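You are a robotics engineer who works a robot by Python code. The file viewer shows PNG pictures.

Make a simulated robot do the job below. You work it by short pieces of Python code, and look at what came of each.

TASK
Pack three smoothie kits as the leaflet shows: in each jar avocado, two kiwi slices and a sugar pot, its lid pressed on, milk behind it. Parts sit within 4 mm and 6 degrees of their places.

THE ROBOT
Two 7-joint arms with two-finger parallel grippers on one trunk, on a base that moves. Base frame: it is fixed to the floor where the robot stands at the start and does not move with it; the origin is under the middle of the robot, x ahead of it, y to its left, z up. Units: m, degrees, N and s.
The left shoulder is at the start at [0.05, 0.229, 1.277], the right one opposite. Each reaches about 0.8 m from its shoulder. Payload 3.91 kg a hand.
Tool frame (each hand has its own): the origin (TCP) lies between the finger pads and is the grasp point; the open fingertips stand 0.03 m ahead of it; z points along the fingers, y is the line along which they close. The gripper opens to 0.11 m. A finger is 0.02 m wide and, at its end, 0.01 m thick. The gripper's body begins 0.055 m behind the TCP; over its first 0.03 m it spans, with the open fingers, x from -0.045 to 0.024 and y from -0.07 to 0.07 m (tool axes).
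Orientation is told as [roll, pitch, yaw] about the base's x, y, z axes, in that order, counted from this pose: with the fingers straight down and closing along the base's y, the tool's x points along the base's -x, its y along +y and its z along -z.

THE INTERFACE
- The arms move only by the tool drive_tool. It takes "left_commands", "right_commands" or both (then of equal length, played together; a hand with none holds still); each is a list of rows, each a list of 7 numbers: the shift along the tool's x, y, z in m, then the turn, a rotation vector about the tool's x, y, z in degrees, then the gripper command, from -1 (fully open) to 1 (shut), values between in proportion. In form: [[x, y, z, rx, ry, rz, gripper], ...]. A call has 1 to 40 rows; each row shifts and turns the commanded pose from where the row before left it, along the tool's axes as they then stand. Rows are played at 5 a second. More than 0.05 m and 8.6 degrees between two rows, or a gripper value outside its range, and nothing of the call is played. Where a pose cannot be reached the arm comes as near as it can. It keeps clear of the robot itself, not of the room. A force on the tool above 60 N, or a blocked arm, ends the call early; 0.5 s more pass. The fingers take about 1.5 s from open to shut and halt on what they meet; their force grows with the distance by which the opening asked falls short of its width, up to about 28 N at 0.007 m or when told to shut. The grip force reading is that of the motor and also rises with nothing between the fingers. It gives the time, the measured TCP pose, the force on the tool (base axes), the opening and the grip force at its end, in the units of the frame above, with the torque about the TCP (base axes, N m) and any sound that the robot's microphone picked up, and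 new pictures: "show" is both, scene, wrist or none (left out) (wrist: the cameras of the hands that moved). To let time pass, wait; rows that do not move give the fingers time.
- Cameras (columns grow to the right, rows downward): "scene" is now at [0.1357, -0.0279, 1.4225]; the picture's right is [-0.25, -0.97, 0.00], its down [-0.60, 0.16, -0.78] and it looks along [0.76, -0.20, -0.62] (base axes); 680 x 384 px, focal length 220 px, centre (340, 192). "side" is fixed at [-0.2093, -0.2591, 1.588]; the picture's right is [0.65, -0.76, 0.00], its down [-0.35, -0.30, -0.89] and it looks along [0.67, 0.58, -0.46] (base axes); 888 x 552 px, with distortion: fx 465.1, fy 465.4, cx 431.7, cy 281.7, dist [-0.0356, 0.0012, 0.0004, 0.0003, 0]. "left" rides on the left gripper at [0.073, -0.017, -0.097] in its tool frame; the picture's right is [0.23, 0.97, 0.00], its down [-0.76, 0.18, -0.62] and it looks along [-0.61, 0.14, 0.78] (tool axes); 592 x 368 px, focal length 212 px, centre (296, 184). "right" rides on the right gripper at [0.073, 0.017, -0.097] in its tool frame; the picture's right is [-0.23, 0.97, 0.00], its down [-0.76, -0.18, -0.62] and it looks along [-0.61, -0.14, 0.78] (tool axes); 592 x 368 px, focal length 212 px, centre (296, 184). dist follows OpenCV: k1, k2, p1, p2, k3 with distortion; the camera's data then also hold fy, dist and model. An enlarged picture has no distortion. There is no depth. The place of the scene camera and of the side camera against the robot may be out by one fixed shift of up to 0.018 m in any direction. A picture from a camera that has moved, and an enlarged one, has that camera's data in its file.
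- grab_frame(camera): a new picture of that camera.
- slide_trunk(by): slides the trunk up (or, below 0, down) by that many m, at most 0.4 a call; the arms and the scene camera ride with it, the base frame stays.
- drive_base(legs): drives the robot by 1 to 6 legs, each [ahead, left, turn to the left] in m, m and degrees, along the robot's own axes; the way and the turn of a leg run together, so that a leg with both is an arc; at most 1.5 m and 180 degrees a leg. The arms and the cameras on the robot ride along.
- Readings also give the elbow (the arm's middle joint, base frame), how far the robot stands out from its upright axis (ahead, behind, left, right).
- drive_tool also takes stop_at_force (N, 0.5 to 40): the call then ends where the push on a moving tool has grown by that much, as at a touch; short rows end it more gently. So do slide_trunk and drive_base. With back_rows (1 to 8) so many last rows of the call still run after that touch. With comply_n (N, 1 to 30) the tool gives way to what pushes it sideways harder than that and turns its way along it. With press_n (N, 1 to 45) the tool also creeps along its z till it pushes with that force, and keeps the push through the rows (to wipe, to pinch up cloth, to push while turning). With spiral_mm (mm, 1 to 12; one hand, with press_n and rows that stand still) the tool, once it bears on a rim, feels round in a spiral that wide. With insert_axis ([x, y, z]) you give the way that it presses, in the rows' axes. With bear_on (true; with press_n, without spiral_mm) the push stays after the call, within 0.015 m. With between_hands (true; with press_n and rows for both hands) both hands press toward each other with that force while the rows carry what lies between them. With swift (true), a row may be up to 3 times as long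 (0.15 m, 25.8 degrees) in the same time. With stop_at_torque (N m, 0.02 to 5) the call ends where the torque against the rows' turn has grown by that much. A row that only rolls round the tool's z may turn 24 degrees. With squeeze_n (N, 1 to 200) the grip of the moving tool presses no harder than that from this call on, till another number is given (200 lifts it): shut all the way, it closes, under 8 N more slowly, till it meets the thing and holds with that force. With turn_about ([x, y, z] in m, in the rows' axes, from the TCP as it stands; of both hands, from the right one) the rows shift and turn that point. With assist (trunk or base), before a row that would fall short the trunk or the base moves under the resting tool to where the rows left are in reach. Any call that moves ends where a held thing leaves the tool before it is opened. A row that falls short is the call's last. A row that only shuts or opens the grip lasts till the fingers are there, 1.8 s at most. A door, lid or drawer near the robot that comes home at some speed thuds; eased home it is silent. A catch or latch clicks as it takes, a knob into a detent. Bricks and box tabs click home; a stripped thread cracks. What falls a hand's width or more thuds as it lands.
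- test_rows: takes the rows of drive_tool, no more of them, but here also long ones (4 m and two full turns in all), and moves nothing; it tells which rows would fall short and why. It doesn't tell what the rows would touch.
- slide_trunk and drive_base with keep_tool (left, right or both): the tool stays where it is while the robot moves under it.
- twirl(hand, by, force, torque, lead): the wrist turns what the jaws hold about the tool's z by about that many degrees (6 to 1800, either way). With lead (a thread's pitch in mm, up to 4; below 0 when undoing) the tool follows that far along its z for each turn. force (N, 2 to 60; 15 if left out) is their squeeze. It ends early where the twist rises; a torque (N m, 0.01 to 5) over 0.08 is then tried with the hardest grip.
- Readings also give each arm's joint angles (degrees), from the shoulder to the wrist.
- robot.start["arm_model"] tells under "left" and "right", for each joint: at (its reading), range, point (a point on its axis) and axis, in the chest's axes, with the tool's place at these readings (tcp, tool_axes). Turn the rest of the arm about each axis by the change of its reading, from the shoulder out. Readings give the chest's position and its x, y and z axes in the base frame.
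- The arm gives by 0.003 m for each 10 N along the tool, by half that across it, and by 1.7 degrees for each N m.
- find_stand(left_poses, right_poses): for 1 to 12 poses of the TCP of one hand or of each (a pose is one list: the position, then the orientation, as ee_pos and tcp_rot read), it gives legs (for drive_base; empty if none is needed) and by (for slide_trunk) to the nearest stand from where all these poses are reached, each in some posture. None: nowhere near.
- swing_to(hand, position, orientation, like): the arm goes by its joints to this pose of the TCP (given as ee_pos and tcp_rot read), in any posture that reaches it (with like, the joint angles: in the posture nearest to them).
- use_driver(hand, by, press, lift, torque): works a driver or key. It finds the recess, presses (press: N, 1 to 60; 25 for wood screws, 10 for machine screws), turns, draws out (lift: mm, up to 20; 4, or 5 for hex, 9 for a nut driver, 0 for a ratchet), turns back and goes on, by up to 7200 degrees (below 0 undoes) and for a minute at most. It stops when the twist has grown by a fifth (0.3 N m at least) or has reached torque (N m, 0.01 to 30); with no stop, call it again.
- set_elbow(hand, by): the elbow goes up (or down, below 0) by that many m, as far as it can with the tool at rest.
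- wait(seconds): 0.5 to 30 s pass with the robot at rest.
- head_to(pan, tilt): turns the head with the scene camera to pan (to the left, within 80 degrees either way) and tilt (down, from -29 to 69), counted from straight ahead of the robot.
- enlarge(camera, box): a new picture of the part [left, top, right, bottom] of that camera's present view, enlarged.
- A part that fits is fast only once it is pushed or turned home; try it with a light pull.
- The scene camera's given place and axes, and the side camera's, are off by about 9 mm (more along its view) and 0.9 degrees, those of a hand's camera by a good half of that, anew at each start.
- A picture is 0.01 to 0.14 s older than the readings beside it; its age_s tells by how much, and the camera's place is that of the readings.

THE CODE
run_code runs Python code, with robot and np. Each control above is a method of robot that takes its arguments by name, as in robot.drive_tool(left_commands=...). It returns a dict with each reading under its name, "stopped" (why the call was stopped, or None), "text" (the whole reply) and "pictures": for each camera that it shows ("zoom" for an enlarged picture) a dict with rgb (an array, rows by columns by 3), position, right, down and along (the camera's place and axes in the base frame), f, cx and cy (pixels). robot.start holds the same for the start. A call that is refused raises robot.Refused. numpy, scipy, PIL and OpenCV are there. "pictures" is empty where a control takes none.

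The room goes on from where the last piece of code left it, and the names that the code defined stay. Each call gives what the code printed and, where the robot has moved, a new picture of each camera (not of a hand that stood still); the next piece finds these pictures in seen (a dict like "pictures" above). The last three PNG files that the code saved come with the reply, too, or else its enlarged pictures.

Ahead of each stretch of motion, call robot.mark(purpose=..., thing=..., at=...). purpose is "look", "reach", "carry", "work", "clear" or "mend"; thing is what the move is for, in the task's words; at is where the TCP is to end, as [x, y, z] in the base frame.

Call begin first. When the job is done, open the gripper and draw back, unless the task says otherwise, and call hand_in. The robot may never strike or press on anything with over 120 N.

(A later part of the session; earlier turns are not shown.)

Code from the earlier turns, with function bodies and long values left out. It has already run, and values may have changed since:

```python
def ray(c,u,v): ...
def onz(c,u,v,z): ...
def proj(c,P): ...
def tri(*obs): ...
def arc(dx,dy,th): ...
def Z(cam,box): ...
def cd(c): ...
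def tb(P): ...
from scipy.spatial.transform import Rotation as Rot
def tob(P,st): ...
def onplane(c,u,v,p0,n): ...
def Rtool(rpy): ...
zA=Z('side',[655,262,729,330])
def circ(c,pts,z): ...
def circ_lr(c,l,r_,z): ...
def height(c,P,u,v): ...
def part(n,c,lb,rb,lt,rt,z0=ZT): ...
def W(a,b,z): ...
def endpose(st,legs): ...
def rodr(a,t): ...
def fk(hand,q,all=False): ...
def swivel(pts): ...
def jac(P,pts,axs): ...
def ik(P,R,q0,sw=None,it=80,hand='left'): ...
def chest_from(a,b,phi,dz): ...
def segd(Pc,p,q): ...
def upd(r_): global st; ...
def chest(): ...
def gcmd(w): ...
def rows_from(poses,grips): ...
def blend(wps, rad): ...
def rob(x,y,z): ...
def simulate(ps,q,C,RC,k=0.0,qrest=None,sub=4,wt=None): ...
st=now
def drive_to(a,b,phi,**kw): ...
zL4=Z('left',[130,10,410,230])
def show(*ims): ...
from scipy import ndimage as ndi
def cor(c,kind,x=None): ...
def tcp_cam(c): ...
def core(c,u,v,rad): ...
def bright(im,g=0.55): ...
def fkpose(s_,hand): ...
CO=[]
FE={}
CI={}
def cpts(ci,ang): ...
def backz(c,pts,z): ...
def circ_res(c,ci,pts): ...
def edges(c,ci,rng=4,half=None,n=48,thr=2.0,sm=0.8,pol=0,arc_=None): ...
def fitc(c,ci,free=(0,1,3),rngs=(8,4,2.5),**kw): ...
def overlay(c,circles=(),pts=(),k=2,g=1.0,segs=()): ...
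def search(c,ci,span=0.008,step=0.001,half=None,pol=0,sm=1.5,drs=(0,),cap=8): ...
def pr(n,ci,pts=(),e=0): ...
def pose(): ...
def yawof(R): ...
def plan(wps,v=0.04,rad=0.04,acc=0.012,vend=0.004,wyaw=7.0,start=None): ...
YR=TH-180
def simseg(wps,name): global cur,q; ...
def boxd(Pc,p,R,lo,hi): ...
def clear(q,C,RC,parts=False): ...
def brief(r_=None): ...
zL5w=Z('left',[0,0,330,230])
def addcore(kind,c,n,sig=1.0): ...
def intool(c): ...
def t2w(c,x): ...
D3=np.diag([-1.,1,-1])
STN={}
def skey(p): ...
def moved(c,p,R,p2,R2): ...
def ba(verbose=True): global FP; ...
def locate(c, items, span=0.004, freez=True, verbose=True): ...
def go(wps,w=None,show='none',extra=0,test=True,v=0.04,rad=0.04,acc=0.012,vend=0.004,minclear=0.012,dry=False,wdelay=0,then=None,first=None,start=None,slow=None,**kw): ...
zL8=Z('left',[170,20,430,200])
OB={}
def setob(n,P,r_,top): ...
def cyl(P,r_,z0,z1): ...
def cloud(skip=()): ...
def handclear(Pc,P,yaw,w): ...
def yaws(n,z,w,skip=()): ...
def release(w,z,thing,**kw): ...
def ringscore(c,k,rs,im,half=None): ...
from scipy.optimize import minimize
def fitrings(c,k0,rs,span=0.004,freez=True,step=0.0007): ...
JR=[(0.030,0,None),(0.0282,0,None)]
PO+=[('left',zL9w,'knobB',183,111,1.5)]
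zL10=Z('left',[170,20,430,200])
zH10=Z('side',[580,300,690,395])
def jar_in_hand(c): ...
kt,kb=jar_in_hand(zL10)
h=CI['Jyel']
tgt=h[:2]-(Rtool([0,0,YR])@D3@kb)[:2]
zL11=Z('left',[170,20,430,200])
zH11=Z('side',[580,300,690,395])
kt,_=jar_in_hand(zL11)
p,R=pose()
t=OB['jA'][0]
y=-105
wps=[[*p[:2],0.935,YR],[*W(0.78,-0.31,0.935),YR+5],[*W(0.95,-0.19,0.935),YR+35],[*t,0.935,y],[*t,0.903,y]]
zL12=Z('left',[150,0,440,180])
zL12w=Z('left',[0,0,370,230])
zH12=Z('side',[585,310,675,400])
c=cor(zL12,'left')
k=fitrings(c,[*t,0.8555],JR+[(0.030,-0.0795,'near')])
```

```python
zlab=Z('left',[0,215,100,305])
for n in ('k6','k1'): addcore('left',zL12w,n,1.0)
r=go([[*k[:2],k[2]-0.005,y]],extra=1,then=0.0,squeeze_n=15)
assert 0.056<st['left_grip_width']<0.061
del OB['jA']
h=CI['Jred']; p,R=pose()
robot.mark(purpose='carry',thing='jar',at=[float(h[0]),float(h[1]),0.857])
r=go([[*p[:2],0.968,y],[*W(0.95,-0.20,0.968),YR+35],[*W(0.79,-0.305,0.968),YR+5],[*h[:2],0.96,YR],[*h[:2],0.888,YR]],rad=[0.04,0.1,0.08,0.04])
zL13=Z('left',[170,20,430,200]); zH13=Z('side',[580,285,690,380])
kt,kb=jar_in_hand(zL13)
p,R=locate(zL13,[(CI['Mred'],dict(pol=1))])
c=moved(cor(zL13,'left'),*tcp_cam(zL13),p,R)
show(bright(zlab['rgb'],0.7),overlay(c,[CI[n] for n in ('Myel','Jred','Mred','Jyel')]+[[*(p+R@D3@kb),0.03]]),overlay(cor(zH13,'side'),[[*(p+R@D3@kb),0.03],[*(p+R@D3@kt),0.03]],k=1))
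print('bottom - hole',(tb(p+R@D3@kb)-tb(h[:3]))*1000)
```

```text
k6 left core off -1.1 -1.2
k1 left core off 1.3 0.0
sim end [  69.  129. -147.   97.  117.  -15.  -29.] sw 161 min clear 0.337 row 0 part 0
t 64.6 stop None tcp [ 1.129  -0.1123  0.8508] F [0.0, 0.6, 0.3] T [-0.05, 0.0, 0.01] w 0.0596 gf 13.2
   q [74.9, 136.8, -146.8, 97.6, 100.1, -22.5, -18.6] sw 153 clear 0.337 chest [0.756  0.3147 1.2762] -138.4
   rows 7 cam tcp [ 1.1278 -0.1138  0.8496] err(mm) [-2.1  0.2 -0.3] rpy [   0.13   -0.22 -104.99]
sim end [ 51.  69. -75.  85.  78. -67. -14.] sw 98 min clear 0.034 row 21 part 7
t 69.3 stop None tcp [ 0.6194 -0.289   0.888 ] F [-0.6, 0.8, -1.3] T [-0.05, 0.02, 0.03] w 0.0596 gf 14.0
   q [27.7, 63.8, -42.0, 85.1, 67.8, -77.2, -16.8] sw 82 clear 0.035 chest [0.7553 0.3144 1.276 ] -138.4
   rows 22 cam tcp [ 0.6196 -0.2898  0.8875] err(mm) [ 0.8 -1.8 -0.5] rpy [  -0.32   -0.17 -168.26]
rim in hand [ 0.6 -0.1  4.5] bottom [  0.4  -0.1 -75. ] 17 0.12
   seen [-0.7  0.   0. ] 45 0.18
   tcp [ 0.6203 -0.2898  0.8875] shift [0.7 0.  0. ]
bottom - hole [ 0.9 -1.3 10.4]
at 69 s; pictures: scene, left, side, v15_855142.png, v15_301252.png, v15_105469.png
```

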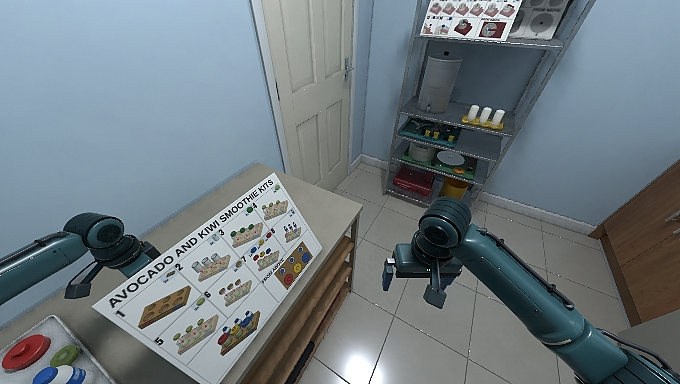

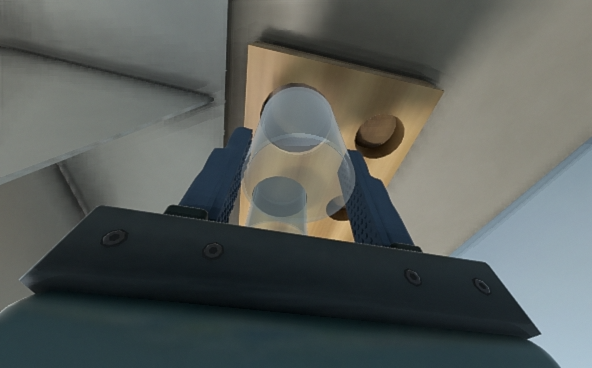

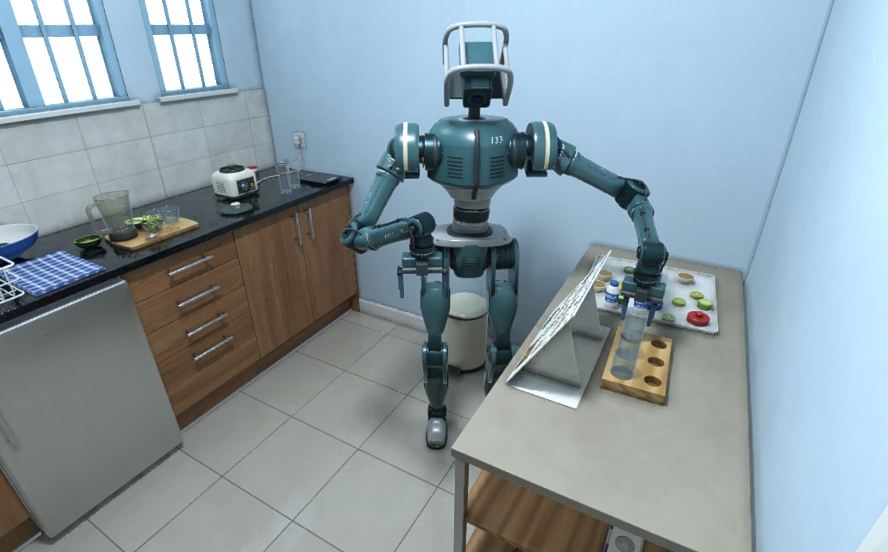

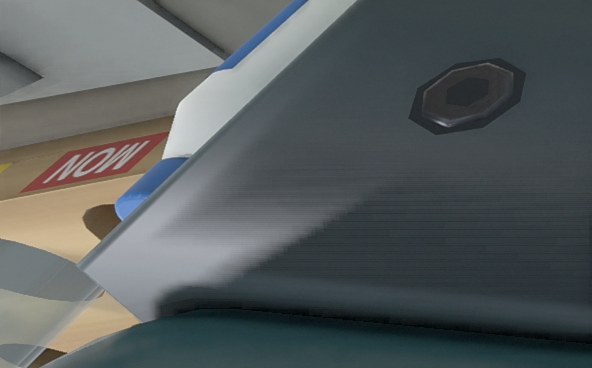

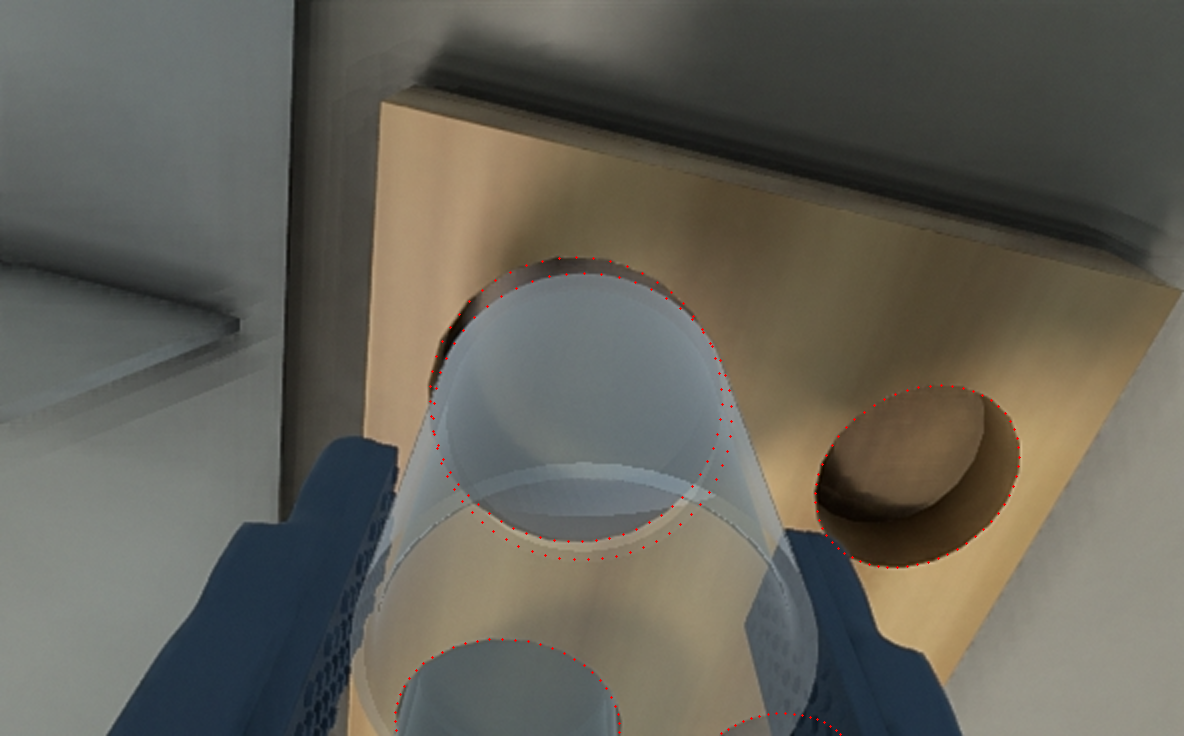

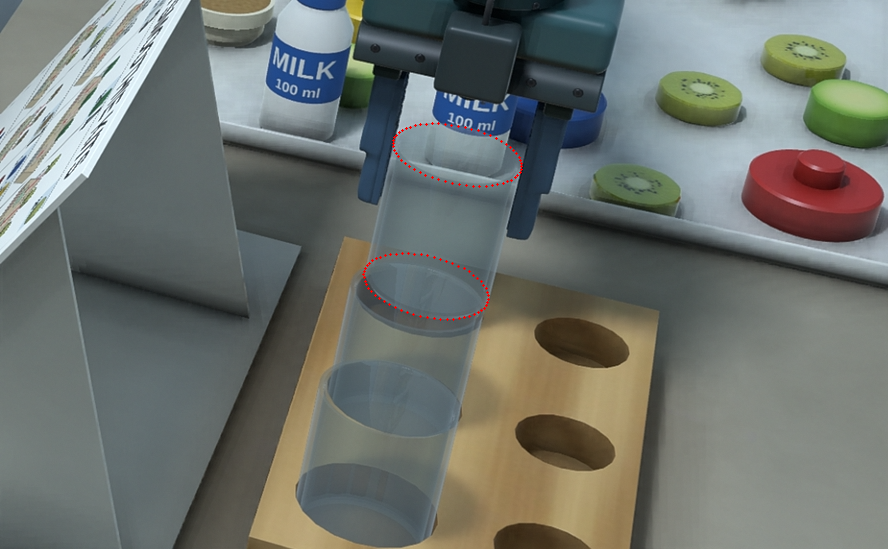

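```python
tgt=h[:2]-(Rtool([0,0,YR])@D3@kb)[:2]
r=go([[*tgt,0.883,YR]],start=(p,R),v=0.005,acc=0.005,vend=0.005,slow=(0.853,0.003),stop_at_force=4)
zL14=Z('left',[170,20,430,200]); zH14=Z('side',[580,285,690,380])
kt,_=jar_in_hand(zL14); p,R=locate(zL14,[(CI['Mred'],dict(pol=1))]); print('rim world',tb(p+R@D3@kt))
show(zH14['rgb'])
```

```text
sim end [ 27.  61. -44.  81.  65. -74. -19.] sw 82 min clear 0.025 row 11 part 7
t 72.4 stop stopped in row 12 (left hand): the force on the tool changed by as much as was asked; the commanded pose now lies on the row's line, as far along as the tool got tcp [ 0.6188 -0.2879  0.8574] F [-0.8, -0.1, 0.6] T [0.01, 0.0, -0.02] w 0.0596 gf 13.0
   q [26.6, 60.9, -43.3, 81.5, 65.3, -74.2, -18.4] sw 82 clear 0.025 chest [0.7554 0.3146 1.2759] -138.4
   >> stopped in row 12 (left hand): the force on the tool changed by as much as was asked; the commanded pose now lies on the row's line, as far along as the tool got
   rows 12 cam tcp [ 0.62   -0.2884  0.857 ] err(mm) [ 0.8 -0.3  4. ] rpy [   0.24   -0.01 -169.05]
rim in hand [ 0.5 -0.1  4.6] bottom [  1.6  -0.3 -74.9] 4 0.39
   seen [0.3 0.2 0. ] 35 0.22
   tcp [ 0.6198 -0.2885  0.8572] shift [-0.2 -0.1  0.2]
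rim world [ 0.6193 -0.2884  0.8618]
at 72 s; pictures: scene, left, side, v16_424967.png
```

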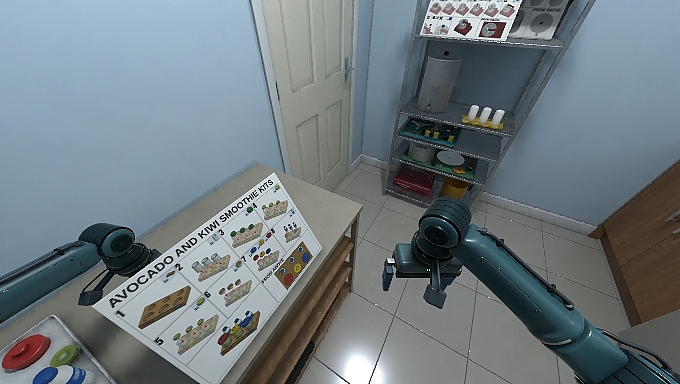

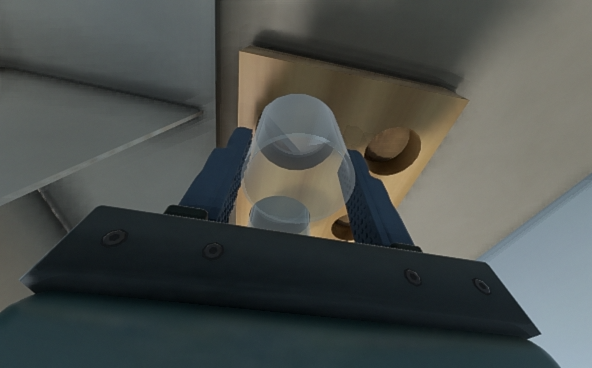

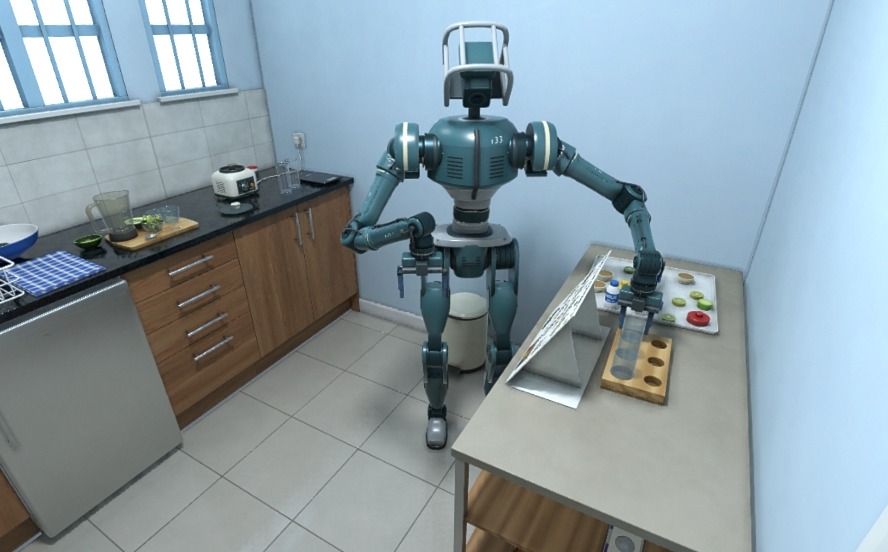

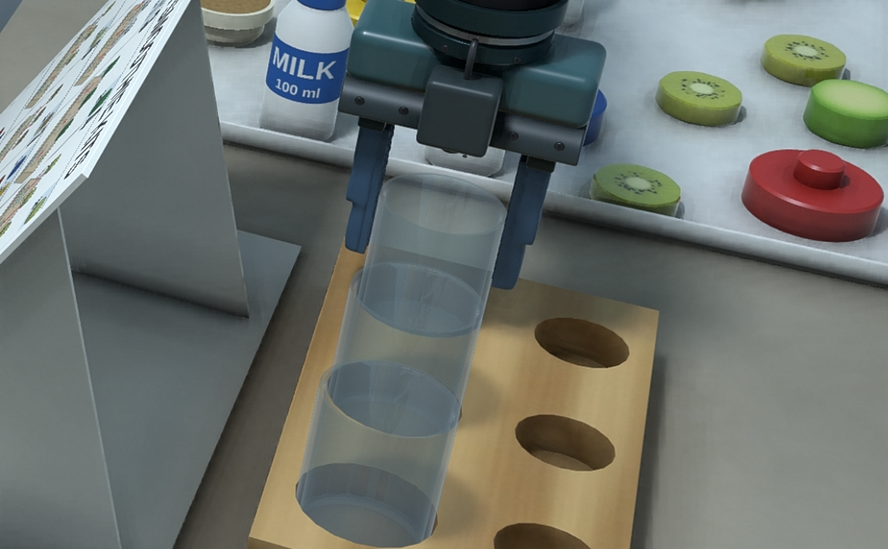

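```python
for zc_,ns in ((zL10,['Myel']),(zL13,['Mred']),(zL14,['Mred']),(zL8,['Mblu']),(zL11,['Myel'])):
    for n in ns:
        c=cor(zc_,'left'); k_=search(c,CI[n],0.003,0.001,pol=1); k_,pts,e=fitc(c,k_,free=(0,1),rngs=(4,2.5),pol=1); CO.append(('left',zc_,n,pts,2.0))
PO+=[('left',zL13,'rackFL',190.5,50.5,1.0),('left',zL13,'rackFR',591,144.5,1.5)]
PO[:]=[o for o in PO if not(o[0]=='scene' and o[2] in('leafTN',))]
s=ba()
for n in CI: pr(n,CI[n]) if n[0]!='h' else print(n,CI[n].round(4))
for n in FE: print(n,tb(FE[n]))
def lc(c):
    p,R=tcp_cam(c); x=STN.get(skey(p),np.zeros(6)); return moved(cor(c,'left'),p,R,p+x[:3],Rot.from_rotvec(x[3:]).as_matrix()@R)
ims=[]
c=lc(zL5w); k=fitrings(c,[*OB['a1'][0],0.7935],[(0.0233,0,None),(0.0233,-0.017,'near')],freez=False); print('a1',tb(k)); ims.append(overlay(c,[[*k,0.0233],[k[0],k[1],0.7765,0.0233]])); A1=k
c=lc(zL4); k=fitrings(c,[*OB['a2'][0],0.7935],[(0.0233,0,None),(0.0233,-0.017,'near')],freez=False); print('a2',tb(k)); A2=k; ims.append(overlay(c,[[*k,0.0233],[k[0],k[1],0.7765,0.0233],[*A1,0.0233]]))
c=cor(zA,'side'); k=fitrings(c,[*OB['a3'][0],0.7935],[(0.0233,0,None),(0.0233,-0.017,'near')],freez=False); print('a3',tb(k)); A3=k; ims.append(overlay(c,[[*k,0.0233],[k[0],k[1],0.7765,0.0233]]+[[*FE[n],0.023] for n in ('k3','k4','k5')]+[[*FE[n][:2],0.7765,0.023] for n in ('k3','k4','k5')],k=1))
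show(*ims)
```

```text
side [-0.15 -0.33  0.48] [-9.7 -7.2 -2.8]
scene [ 0.26  0.32 -0.47] [-6.7 -9.7 24.7]
left [ 0.28 -0.41  0.06] [-0.4  1.   6.1]
finger [ 0.96129046 -0.14477772 -0.00981385] cost 42.09326172075253
big: []
circ: [('left', 'jB', 0.15), ('side', 'jB', 0.34), ('side', 'Jred', 0.13), ('side', 'Jyel', 0.15), ('side', 'Jblu', 0.17), ('side', 'Mred', 0.1), ('side', 'Myel', 0.13), ('side', 'Mblu', 0.14), ('scene', 'Jred', 0.77), ('scene', 'Jyel', 0.79), ('scene', 'Jblu', 0.84), ('scene', 'Mred', 0.58), ('scene', 'Myel', 0.55), ('scene', 'Mblu', 0.6), ('left', 'jB', 0.26), ('left', 'Jblu', 0.28), ('left', 'Mblu', 0.17), ('left', 'Myel', 0.22), ('left', 'Mred', 0.2), ('left', 'Mred', 0.24), ('left', 'Mblu', 0.32), ('left', 'Myel', 0.22), ('left', 'h1b', 0.22), ('left', 'h1t', 0.3), ('side', 'h1b', 0.66), ('side', 'h1t', 0.3)]
[0.3417 0.2675 0.9633] [-0.2 -0.  -0.3] [-0.  0.  0.]
[ 0.428  -0.2933  0.9045] [-0.9 -0.5 -0.3] [-0.01  0.01 -0.01]
[ 0.4348 -0.292   0.8576] [ 0.6  0.2 -0.4] [ 0.01 -0.    0.01]
[ 0.5263 -0.2894  0.8564] [ 0.7 -0.5  0.5] [-0.02 -0.01  0.01]
[ 0.5283 -0.2909  0.8868] [-0.1 -0.2  0.1] [-0.01  0.   -0.  ]
[ 0.6196 -0.2897  0.8875] [ 0.1  0.2 -0.2] [ 0. -0.  0.]
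[ 0.62   -0.2885  0.857 ] [-0.7  0.1  0.2] [-0.    0.01 -0.01]
[1.1428 0.593  0.9972] [-0.  -0.  -0.1] [-0.  0.  0.]
[ 1.0577 -0.2315  0.8492] [ 1.6 -0.2  0.5] [ 0.   -0.02 -0.01]
[ 1.06   -0.2334  0.9049] [-0.4 -0.6 -0. ] [0.01 0.04 0.03]
[ 1.0642 -0.2453  0.9975] [-0.1  0.4  0.5] [0.01 0.   0.01]
[ 1.0425 -0.374   0.9043] [ 1.4 -0.2 -0.3] [-0.01 -0.02 -0.03]
[ 1.1292 -0.1132  0.9032] [-0.4 -0.1 -0. ] [-0.    0.01 -0.  ]
jB [ 1.0592 -0.2324  0.8557] r 0.0300 0 0
Jred [ 0.6183 -0.2875  0.8024] r 0.0308 0 0
Jyel [ 0.5264 -0.29    0.8024] r 0.0308 0 0
Jblu [ 0.4344 -0.2925  0.8024] r 0.0308 0 0
Mred [ 0.6209 -0.3645  0.8024] r 0.0218 0 0
Myel [ 0.5288 -0.367   0.8024] r 0.0218 0 0
Mblu [ 0.4368 -0.3695  0.8024] r 0.0218 0 0
h1b [ 0.0004 -0.0001 -0.0739  0.03  ]
h1t [ 0.0002 -0.0001  0.0055  0.03  ]
avo3 [ 0.977  -0.4763  0.7942]
cap1 [ 0.8224 -0.1912  0.8723]
cap2 [ 0.8299 -0.283   0.8722]
cap3 [ 1.0455 -0.3012  0.8723]
k1 [ 1.1409 -0.2031  0.7875]
k2 [ 0.9781 -0.2936  0.7877]
k3 [ 0.8275 -0.3751  0.7873]
k4 [ 0.9611 -0.3974  0.7875]
k5 [ 1.0422 -0.4494  0.7875]
k6 [ 0.8379 -0.1071  0.7875]
knobB [ 0.903  -0.3164  0.806 ]
knobR [ 0.8666 -0.461   0.806 ]
knobY [ 0.9759 -0.209   0.8061]
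leafTF [ 0.6973 -0.1775  1.0332]
leafTN [ 0.2752 -0.174   1.0332]
pot1 [ 1.0315 -0.1317  0.7975]
rackFL [ 0.6649 -0.2423  0.8024]
rackFR [ 0.6699 -0.3954  0.8024]
rackNL [ 0.385  -0.2499  0.8024]
rackNR [ 0.3906 -0.4036  0.8023]
a1 [ 0.881  -0.2102  0.7935]
a2 [ 1.1467 -0.2963  0.7935]
a3 [ 0.9773 -0.4765  0.7935]
at 72 s; pictures: v16_672816.png, v16_182151.png, v16_44362.png
```

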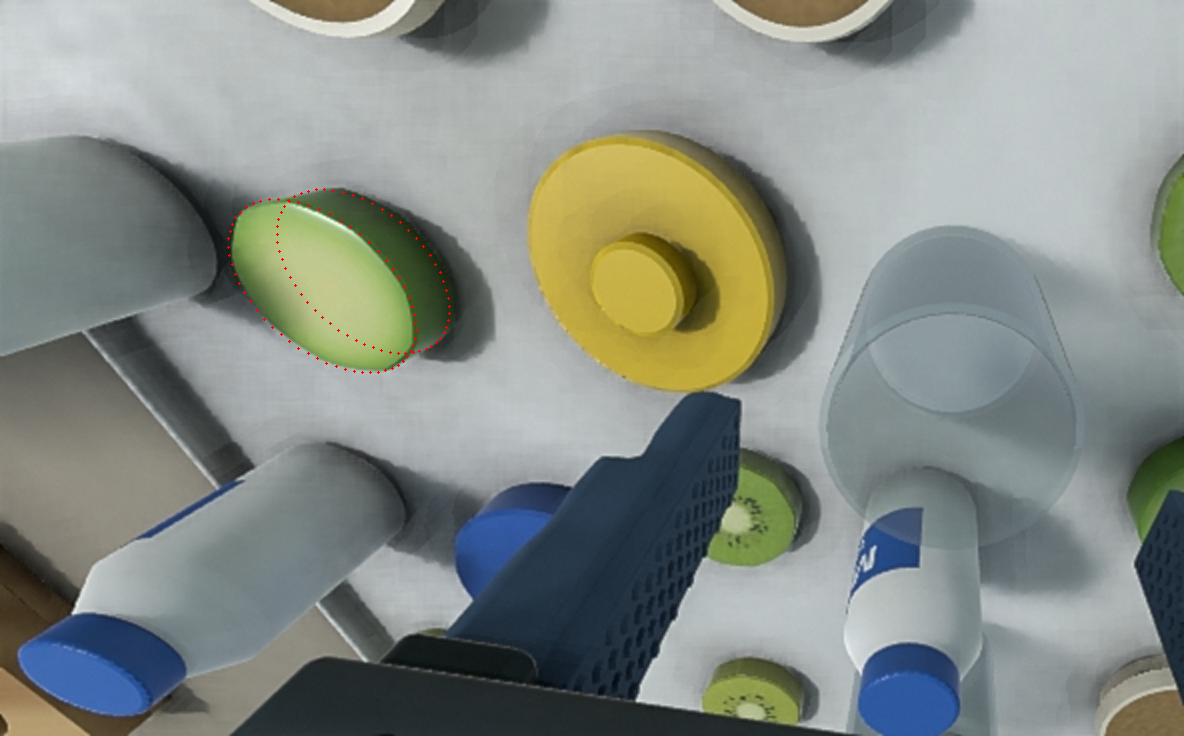

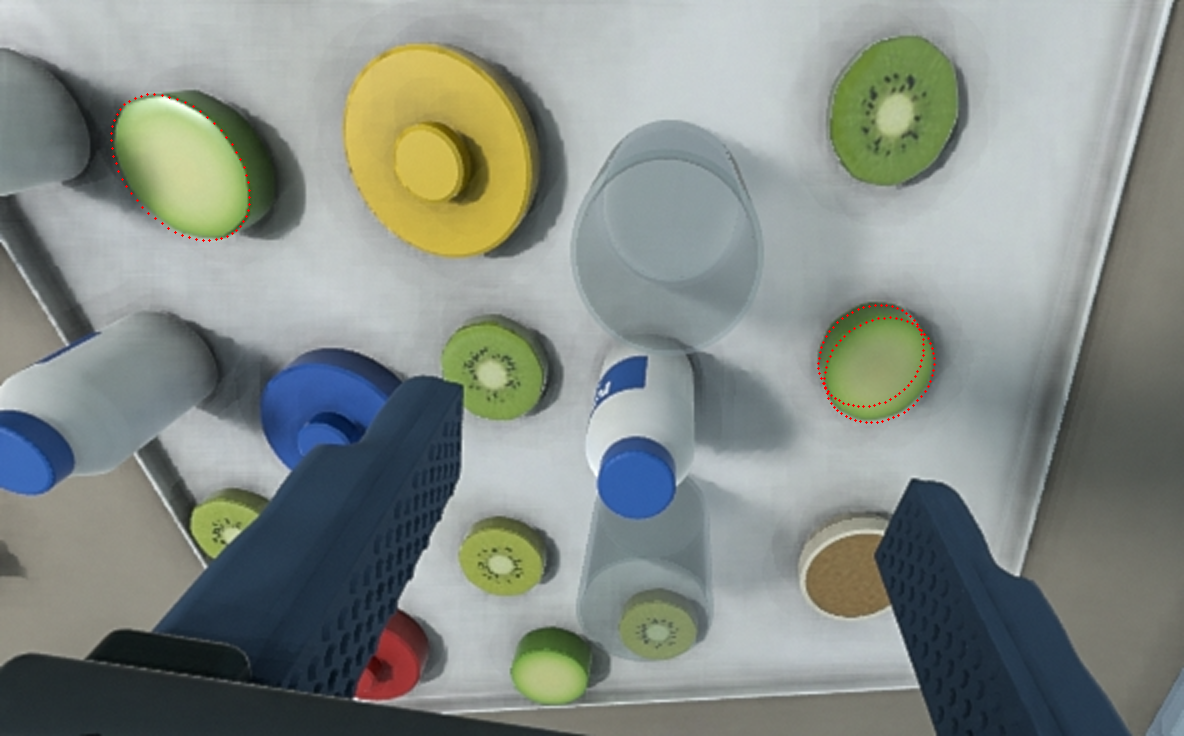

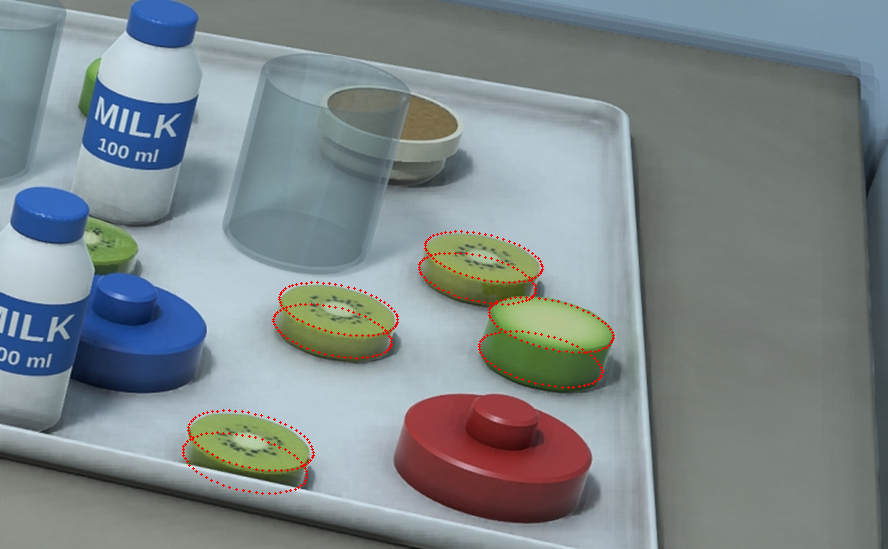

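```python
setob('a1',A1,0.023,0.794); setob('a2',A2,0.023,0.794); setob('a3',A3,0.023,0.794)
for i in range(1,7): setob(f'k{i}',FE[f'k{i}'],0.0225,0.7875)
for n,f in (('lR','knobR'),('lY','knobY'),('lB','knobB')): setob(n,FE[f],0.034,0.793)
for i in (1,2,3): setob(f'm{i}',FE[f'cap{i}'],0.021,0.872)
for n in ('a1','a2','a3'): yaws(n,0.815,0.062)
ZC=0.925
def reach_wps(t,y,zh,via=None,zc=ZC):
    p,R=pose(); via=[(0.78,-0.315,YR+5)] if via is None else via
    return [[*p[:2],zc,YR]]+[[*W(a,b,zc),yy] for a,b,yy in via]+[[*t,zc,y],[*t,zh,y]],[0.025]+[0.1]*len(via)+[0.035]
t=OB['a2'][0]; y=-120
wps,rad=reach_wps(t,y,0.852)
go(wps,rad=rad,dry=True)
release(0.08,ZC,'jar')
robot.mark(purpose='reach',thing='avocado',at=[*map(float,t),0.815])
r=go(wps,rad=rad,w=0.064,wdelay=6)
def fitslice(c,P,top,r_,H,span=0.004):
    cc=cor(c,'left'); k=fitrings(cc,[*P[:2],top],[(r_,0,None),(r_,-H,'near')],freez=False,span=span); print('slice',tb(k),'shift',((tb(k)-tb([*P[:2],top]))*1000).round(1))
    return k,overlay(cc,[[*k,r_],[k[0],k[1],k[2]-H,r_]])
zL=Z('left',[190,40,410,177]); k,im=fitslice(zL,t,0.794,0.0228,0.018)
zH=Z('side',[630,235,710,300])
show(im,zH['rgb'])
```

```text
a1 [ 0.881  -0.2102] -200:0 -190:1 -180:1 -170:0 -160:0 -150:4 -140:4 -130:0 -120:0 -110:0 -100:0 -90:0 -80:0 -70:0 -60:0 -50:6 -40:11 -30:14 -20:14
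a2 [ 1.1467 -0.2963] -200:33 -190:29 -180:28 -170:28 -160:28 -150:28 -140:29 -130:33 -120:34 -110:26 -100:22 -90:24 -80:27 -70:26 -60:23 -50:23 -40:27 -30:35 -20:33
a3 [ 0.9773 -0.4765] -200:0 -190:0 -180:0 -170:0 -160:0 -150:0 -140:0 -130:0 -120:0 -110:0 -100:5 -90:11 -80:6 -70:5 -60:6 -50:4 -40:0 -30:0 -20:0
sim end [  75.  105. -147.   59.  164.  -36.  -73.] sw 160 min clear 0.029 row 0 part 7
released 0.0794 [-0.3, 0.6, -0.4] None []
sim end [  75.  105. -147.   59.  164.  -36.  -73.] sw 160 min clear 0.029 row 0 part 7
t 77.9 stop None tcp [ 1.1452 -0.2948  0.8549] F [-0.3, 0.6, -0.2] T [-0.02, 0.0, 0.0] w 0.0637 gf 0.1
   q [99.3, 121.0, -144.6, 58.4, 114.0, -49.1, -50.8] sw 131 clear 0.332 chest [0.7556 0.3146 1.2763] -138.4
   rows 21 cam tcp [ 1.1456 -0.2948  0.854 ] err(mm) [-1.1  1.5  2. ] rpy [  -0.28    0.46 -120.14]
slice [ 1.1448 -0.2948  0.794 ] shift [-1.9  1.5  0. ]
at 78 s; pictures: scene, left, side, v18_447082.png, v18_437960.png
```

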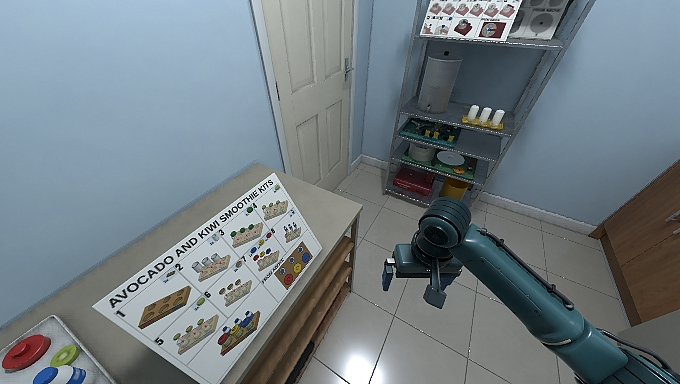

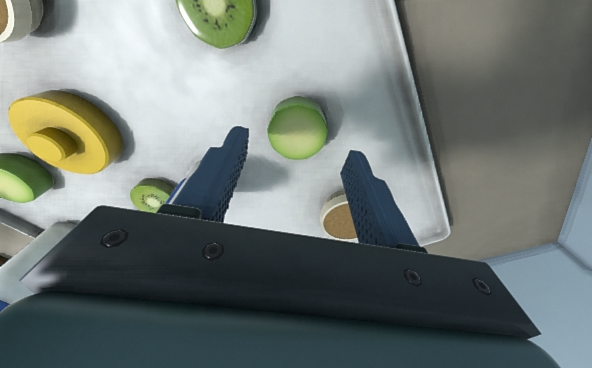

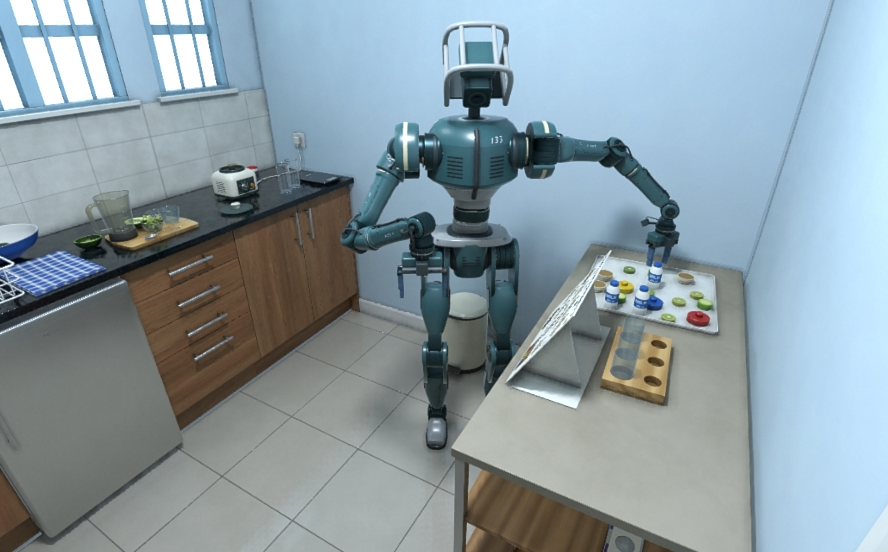

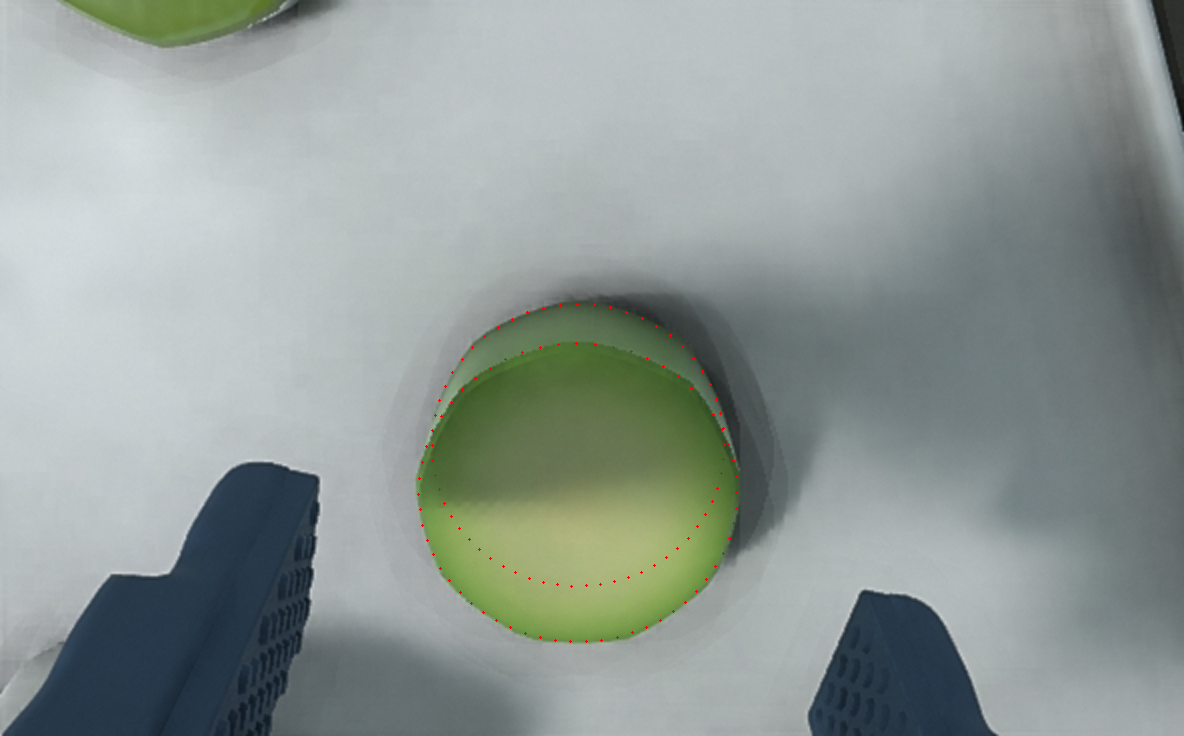

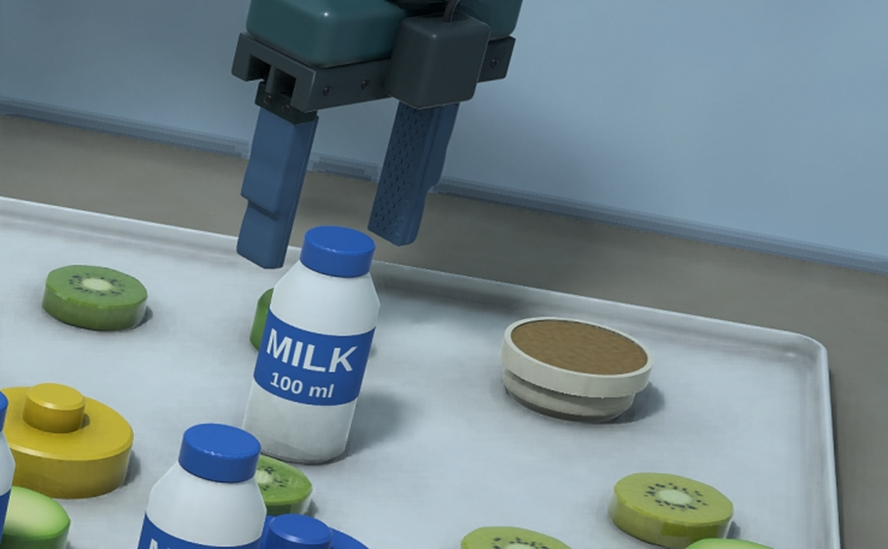

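```python
def slice_in_hand(c,r_,H,depth):
    ct=intool(c); k=fitrings(ct,[0,0,-0.03+depth],[(r_,0,None),(r_,-H,'near')],span=0.003,freez=True); print('in hand',(k*1000).round(1))
    return k,overlay(ct,[[*k,r_],[k[0],k[1],k[2]-H,r_]])
r=go([[*k[:2],0.815,y]],extra=1,then=0.0,squeeze_n=8)
print(st['left_grip_width']); assert 0.040<st['left_grip_width']<0.050
del OB['a2']
def carry(thing,h,zh,zend,via=None,zc=0.935,r0=0.03):
    p,R=pose(); via=[(0.78,-0.315,YR+5)] if via is None else via
    robot.mark(purpose='carry',thing=thing,at=[float(h[0]),float(h[1]),zend])
    return go([[*p[:2],zc,yawof(R)]]+[[*W(a,b,zc),yy] for a,b,yy in via]+[[*h[:2],zc,YR],[*h[:2],zh,YR]],rad=[r0]+[0.1]*len(via)+[min(0.03,zc-zh-0.003)])
r=carry('avocado',CI['Jblu'],0.908,0.894)
zL=Z('left',[190,40,410,200]); zH=Z('side',[585,305,675,390])
kh,im=slice_in_hand(zL,0.0228,0.018,0.009)
show(im,bright(zL['rgb'],0.7),zH['rgb'])
```

```text
sim end [ 118.  126. -147.   50.   99.  -54.  -52.] sw 114 min clear 0.324 row 4 part 0
t 80.6 stop None tcp [ 1.1451 -0.2949  0.8152] F [-0.7, 0.7, -0.8] T [-0.05, 0.01, -0.03] w 0.0442 gf 6.2
   q [118.1, 126.5, -146.9, 51.0, 98.5, -53.7, -51.0] sw 114 clear 0.325 chest [0.7552 0.3142 1.2778] -138.4
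   rows 6 cam tcp [ 1.1441 -0.2945  0.8147] err(mm) [-0.7  0.3 -0.3] rpy [   0.16   -0.19 -119.7 ]
0.0442
sim end [  79.   35. -109.   46.  102.  -65.  -20.] sw 111 min clear 0.043 row 22 part 5
t 86.1 stop None tcp [ 0.4351 -0.2909  0.9076] F [0.0, 0.4, -0.1] T [0.03, 0.0, -0.01] w 0.0436 gf 6.4
   q [78.5, 35.1, -109.0, 46.3, 101.1, -65.2, -20.0] sw 110 clear 0.046 chest [0.7555 0.313  1.2788] -138.4
   rows 25 cam tcp [ 0.4346 -0.2918  0.9073] err(mm) [ 0.2  0.7 -0.7] rpy [   0.08    0.07 -169.01]
in hand [  1.9   0.3 -27.5]
at 86 s; pictures: scene, left, side, v20_352194.png, v20_975696.png, v20_365838.png
```

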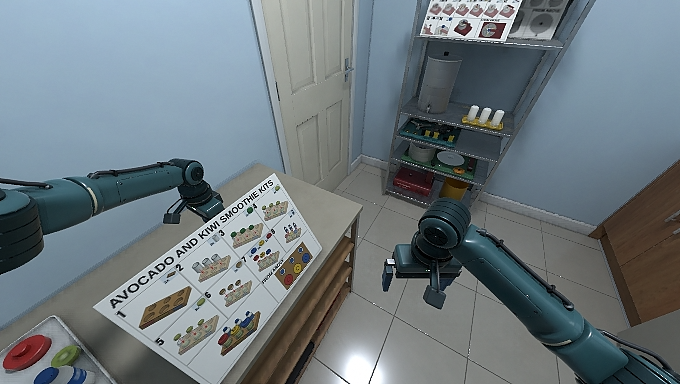

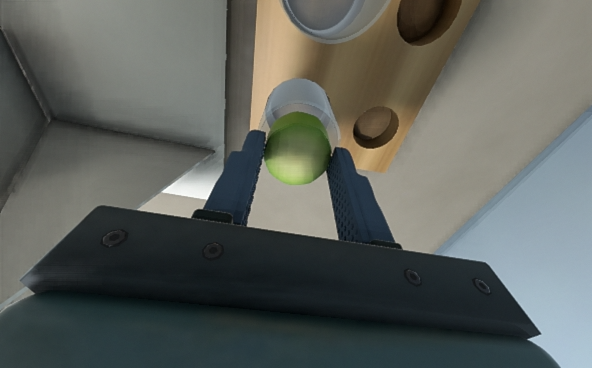

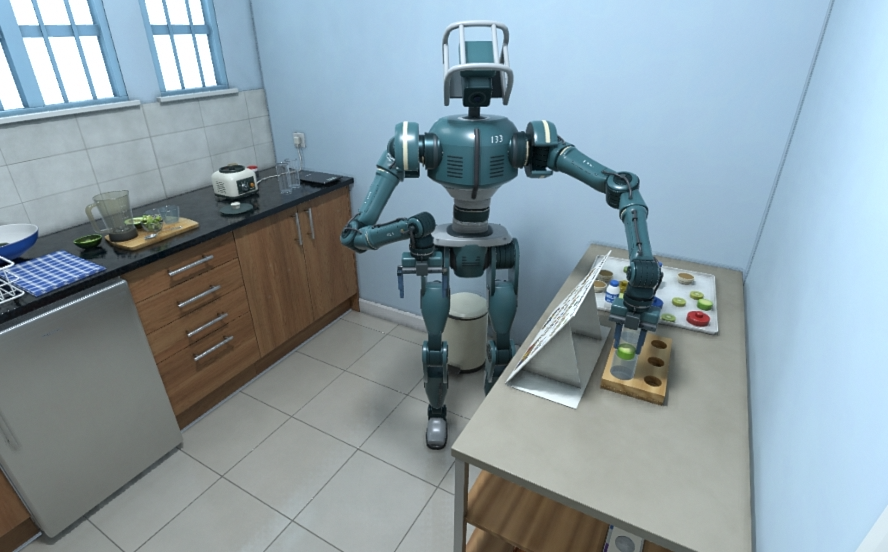

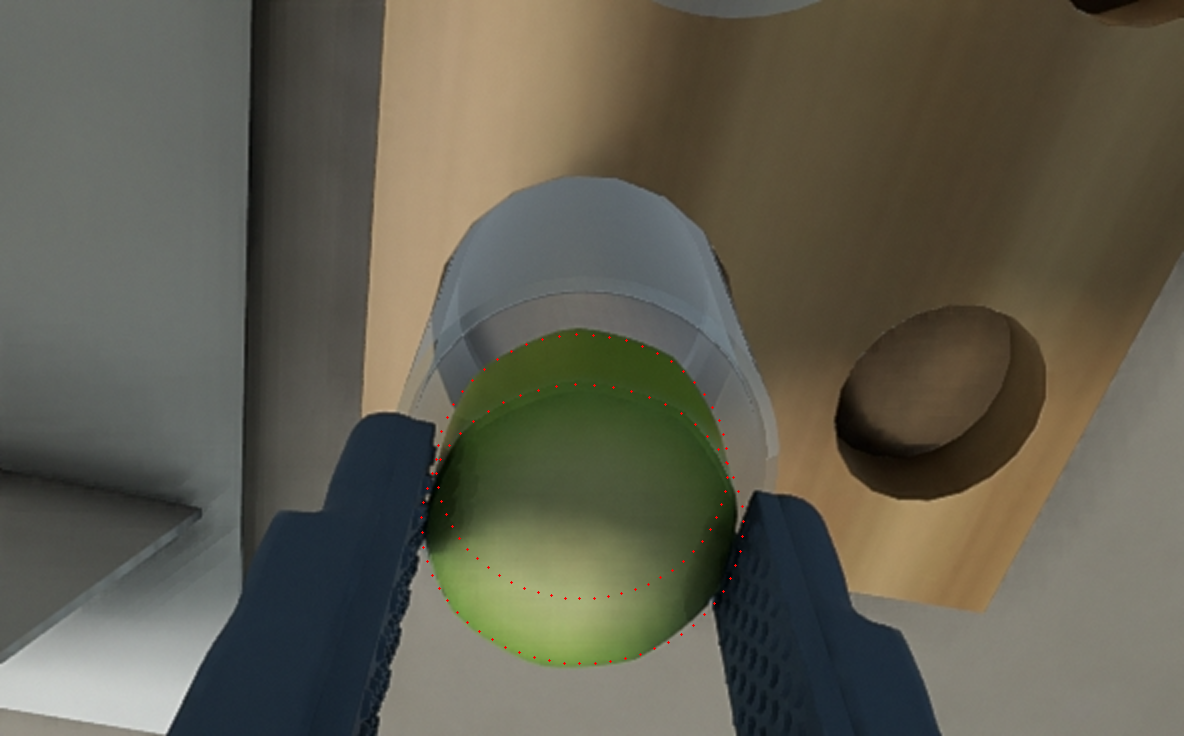

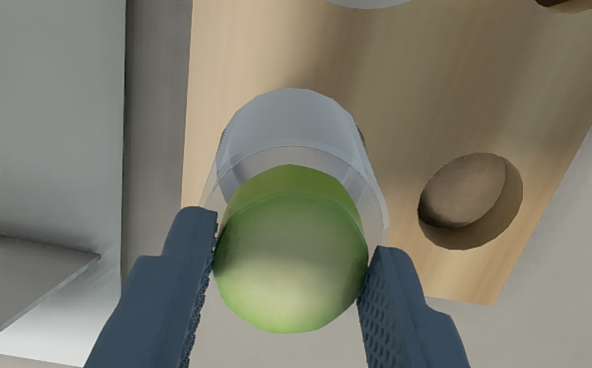

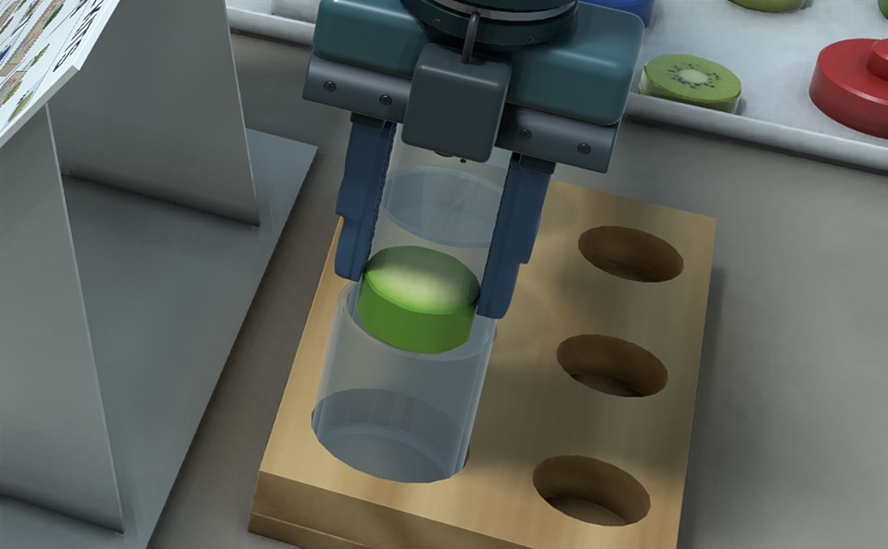

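```python
def fit2(cams,k0,rs,span=0.003):
    ims=[ndi.gaussian_filter(c['rgb'].astype(float),(0.9,0.9,0)) for c in cams]; k0=np.array(k0[:3],float)
    f=lambda x:-sum(ringscore(c,k0+x/1000,rs,im) for c,im in zip(cams,ims))
    G=np.arange(-span,span+1e-9,0.0015)*1000; cand=sorted([(f(np.array([a,b,z])),a,b,z) for a in G for b in G for z in G])[:4]
    best=min((minimize(f,np.array(x[1:]),method='Nelder-Mead',options=dict(initial_simplex=np.vstack([x[1:],np.array(x[1:])+0.5*np.eye(3)]),xatol=0.03,fatol=0.02)) for x in cand),key=lambda s:s.fun)
    return k0+best.x/1000
p,R=locate(zL,[(CI['Mblu'],dict(pol=1))])
cl=moved(cor(zL,'left'),*tcp_cam(zL),p,R); cs=cor(zH,'side')
k=fit2([cl,cs],p+[0,0,-0.025],[(0.0228,0,None),(0.0228,-0.018,'near')],0.0045); print('avocado top',tb(k),'in hand',((tb(k)-tb(p))*1000).round(1))
j=fit2([cl,cs],[*CI['Jblu'][:2],0.862],[(0.030,0,'near'),(0.0282,0,'near')],0.0015); print('jar rim',tb(j))
zL2=Z('left',[190,40,410,200]); print('change since last picture',np.abs(ndi.gaussian_filter(zL2['rgb'].astype(float)-zL['rgb'],(2,2,0))).max())
cs_=[[*k,0.0228],[k[0],k[1],k[2]-0.018,0.0228],[*j,0.03]]
show(overlay(cl,cs_),overlay(cs,cs_))
```

```text
seen [-1.5 -0.6  0. ] 48 0.19
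   tcp [ 0.4358 -0.2916  0.9068] shift [ 1.2  0.2 -0.5]
avocado top [ 0.4346 -0.2915  0.8806] in hand [ -1.2   0.1 -26.2]
jar rim [ 0.4354 -0.2922  0.8633]
change since last picture 14.316202147163292
at 86 s; pictures: v20_336147.png, v20_269741.png
```

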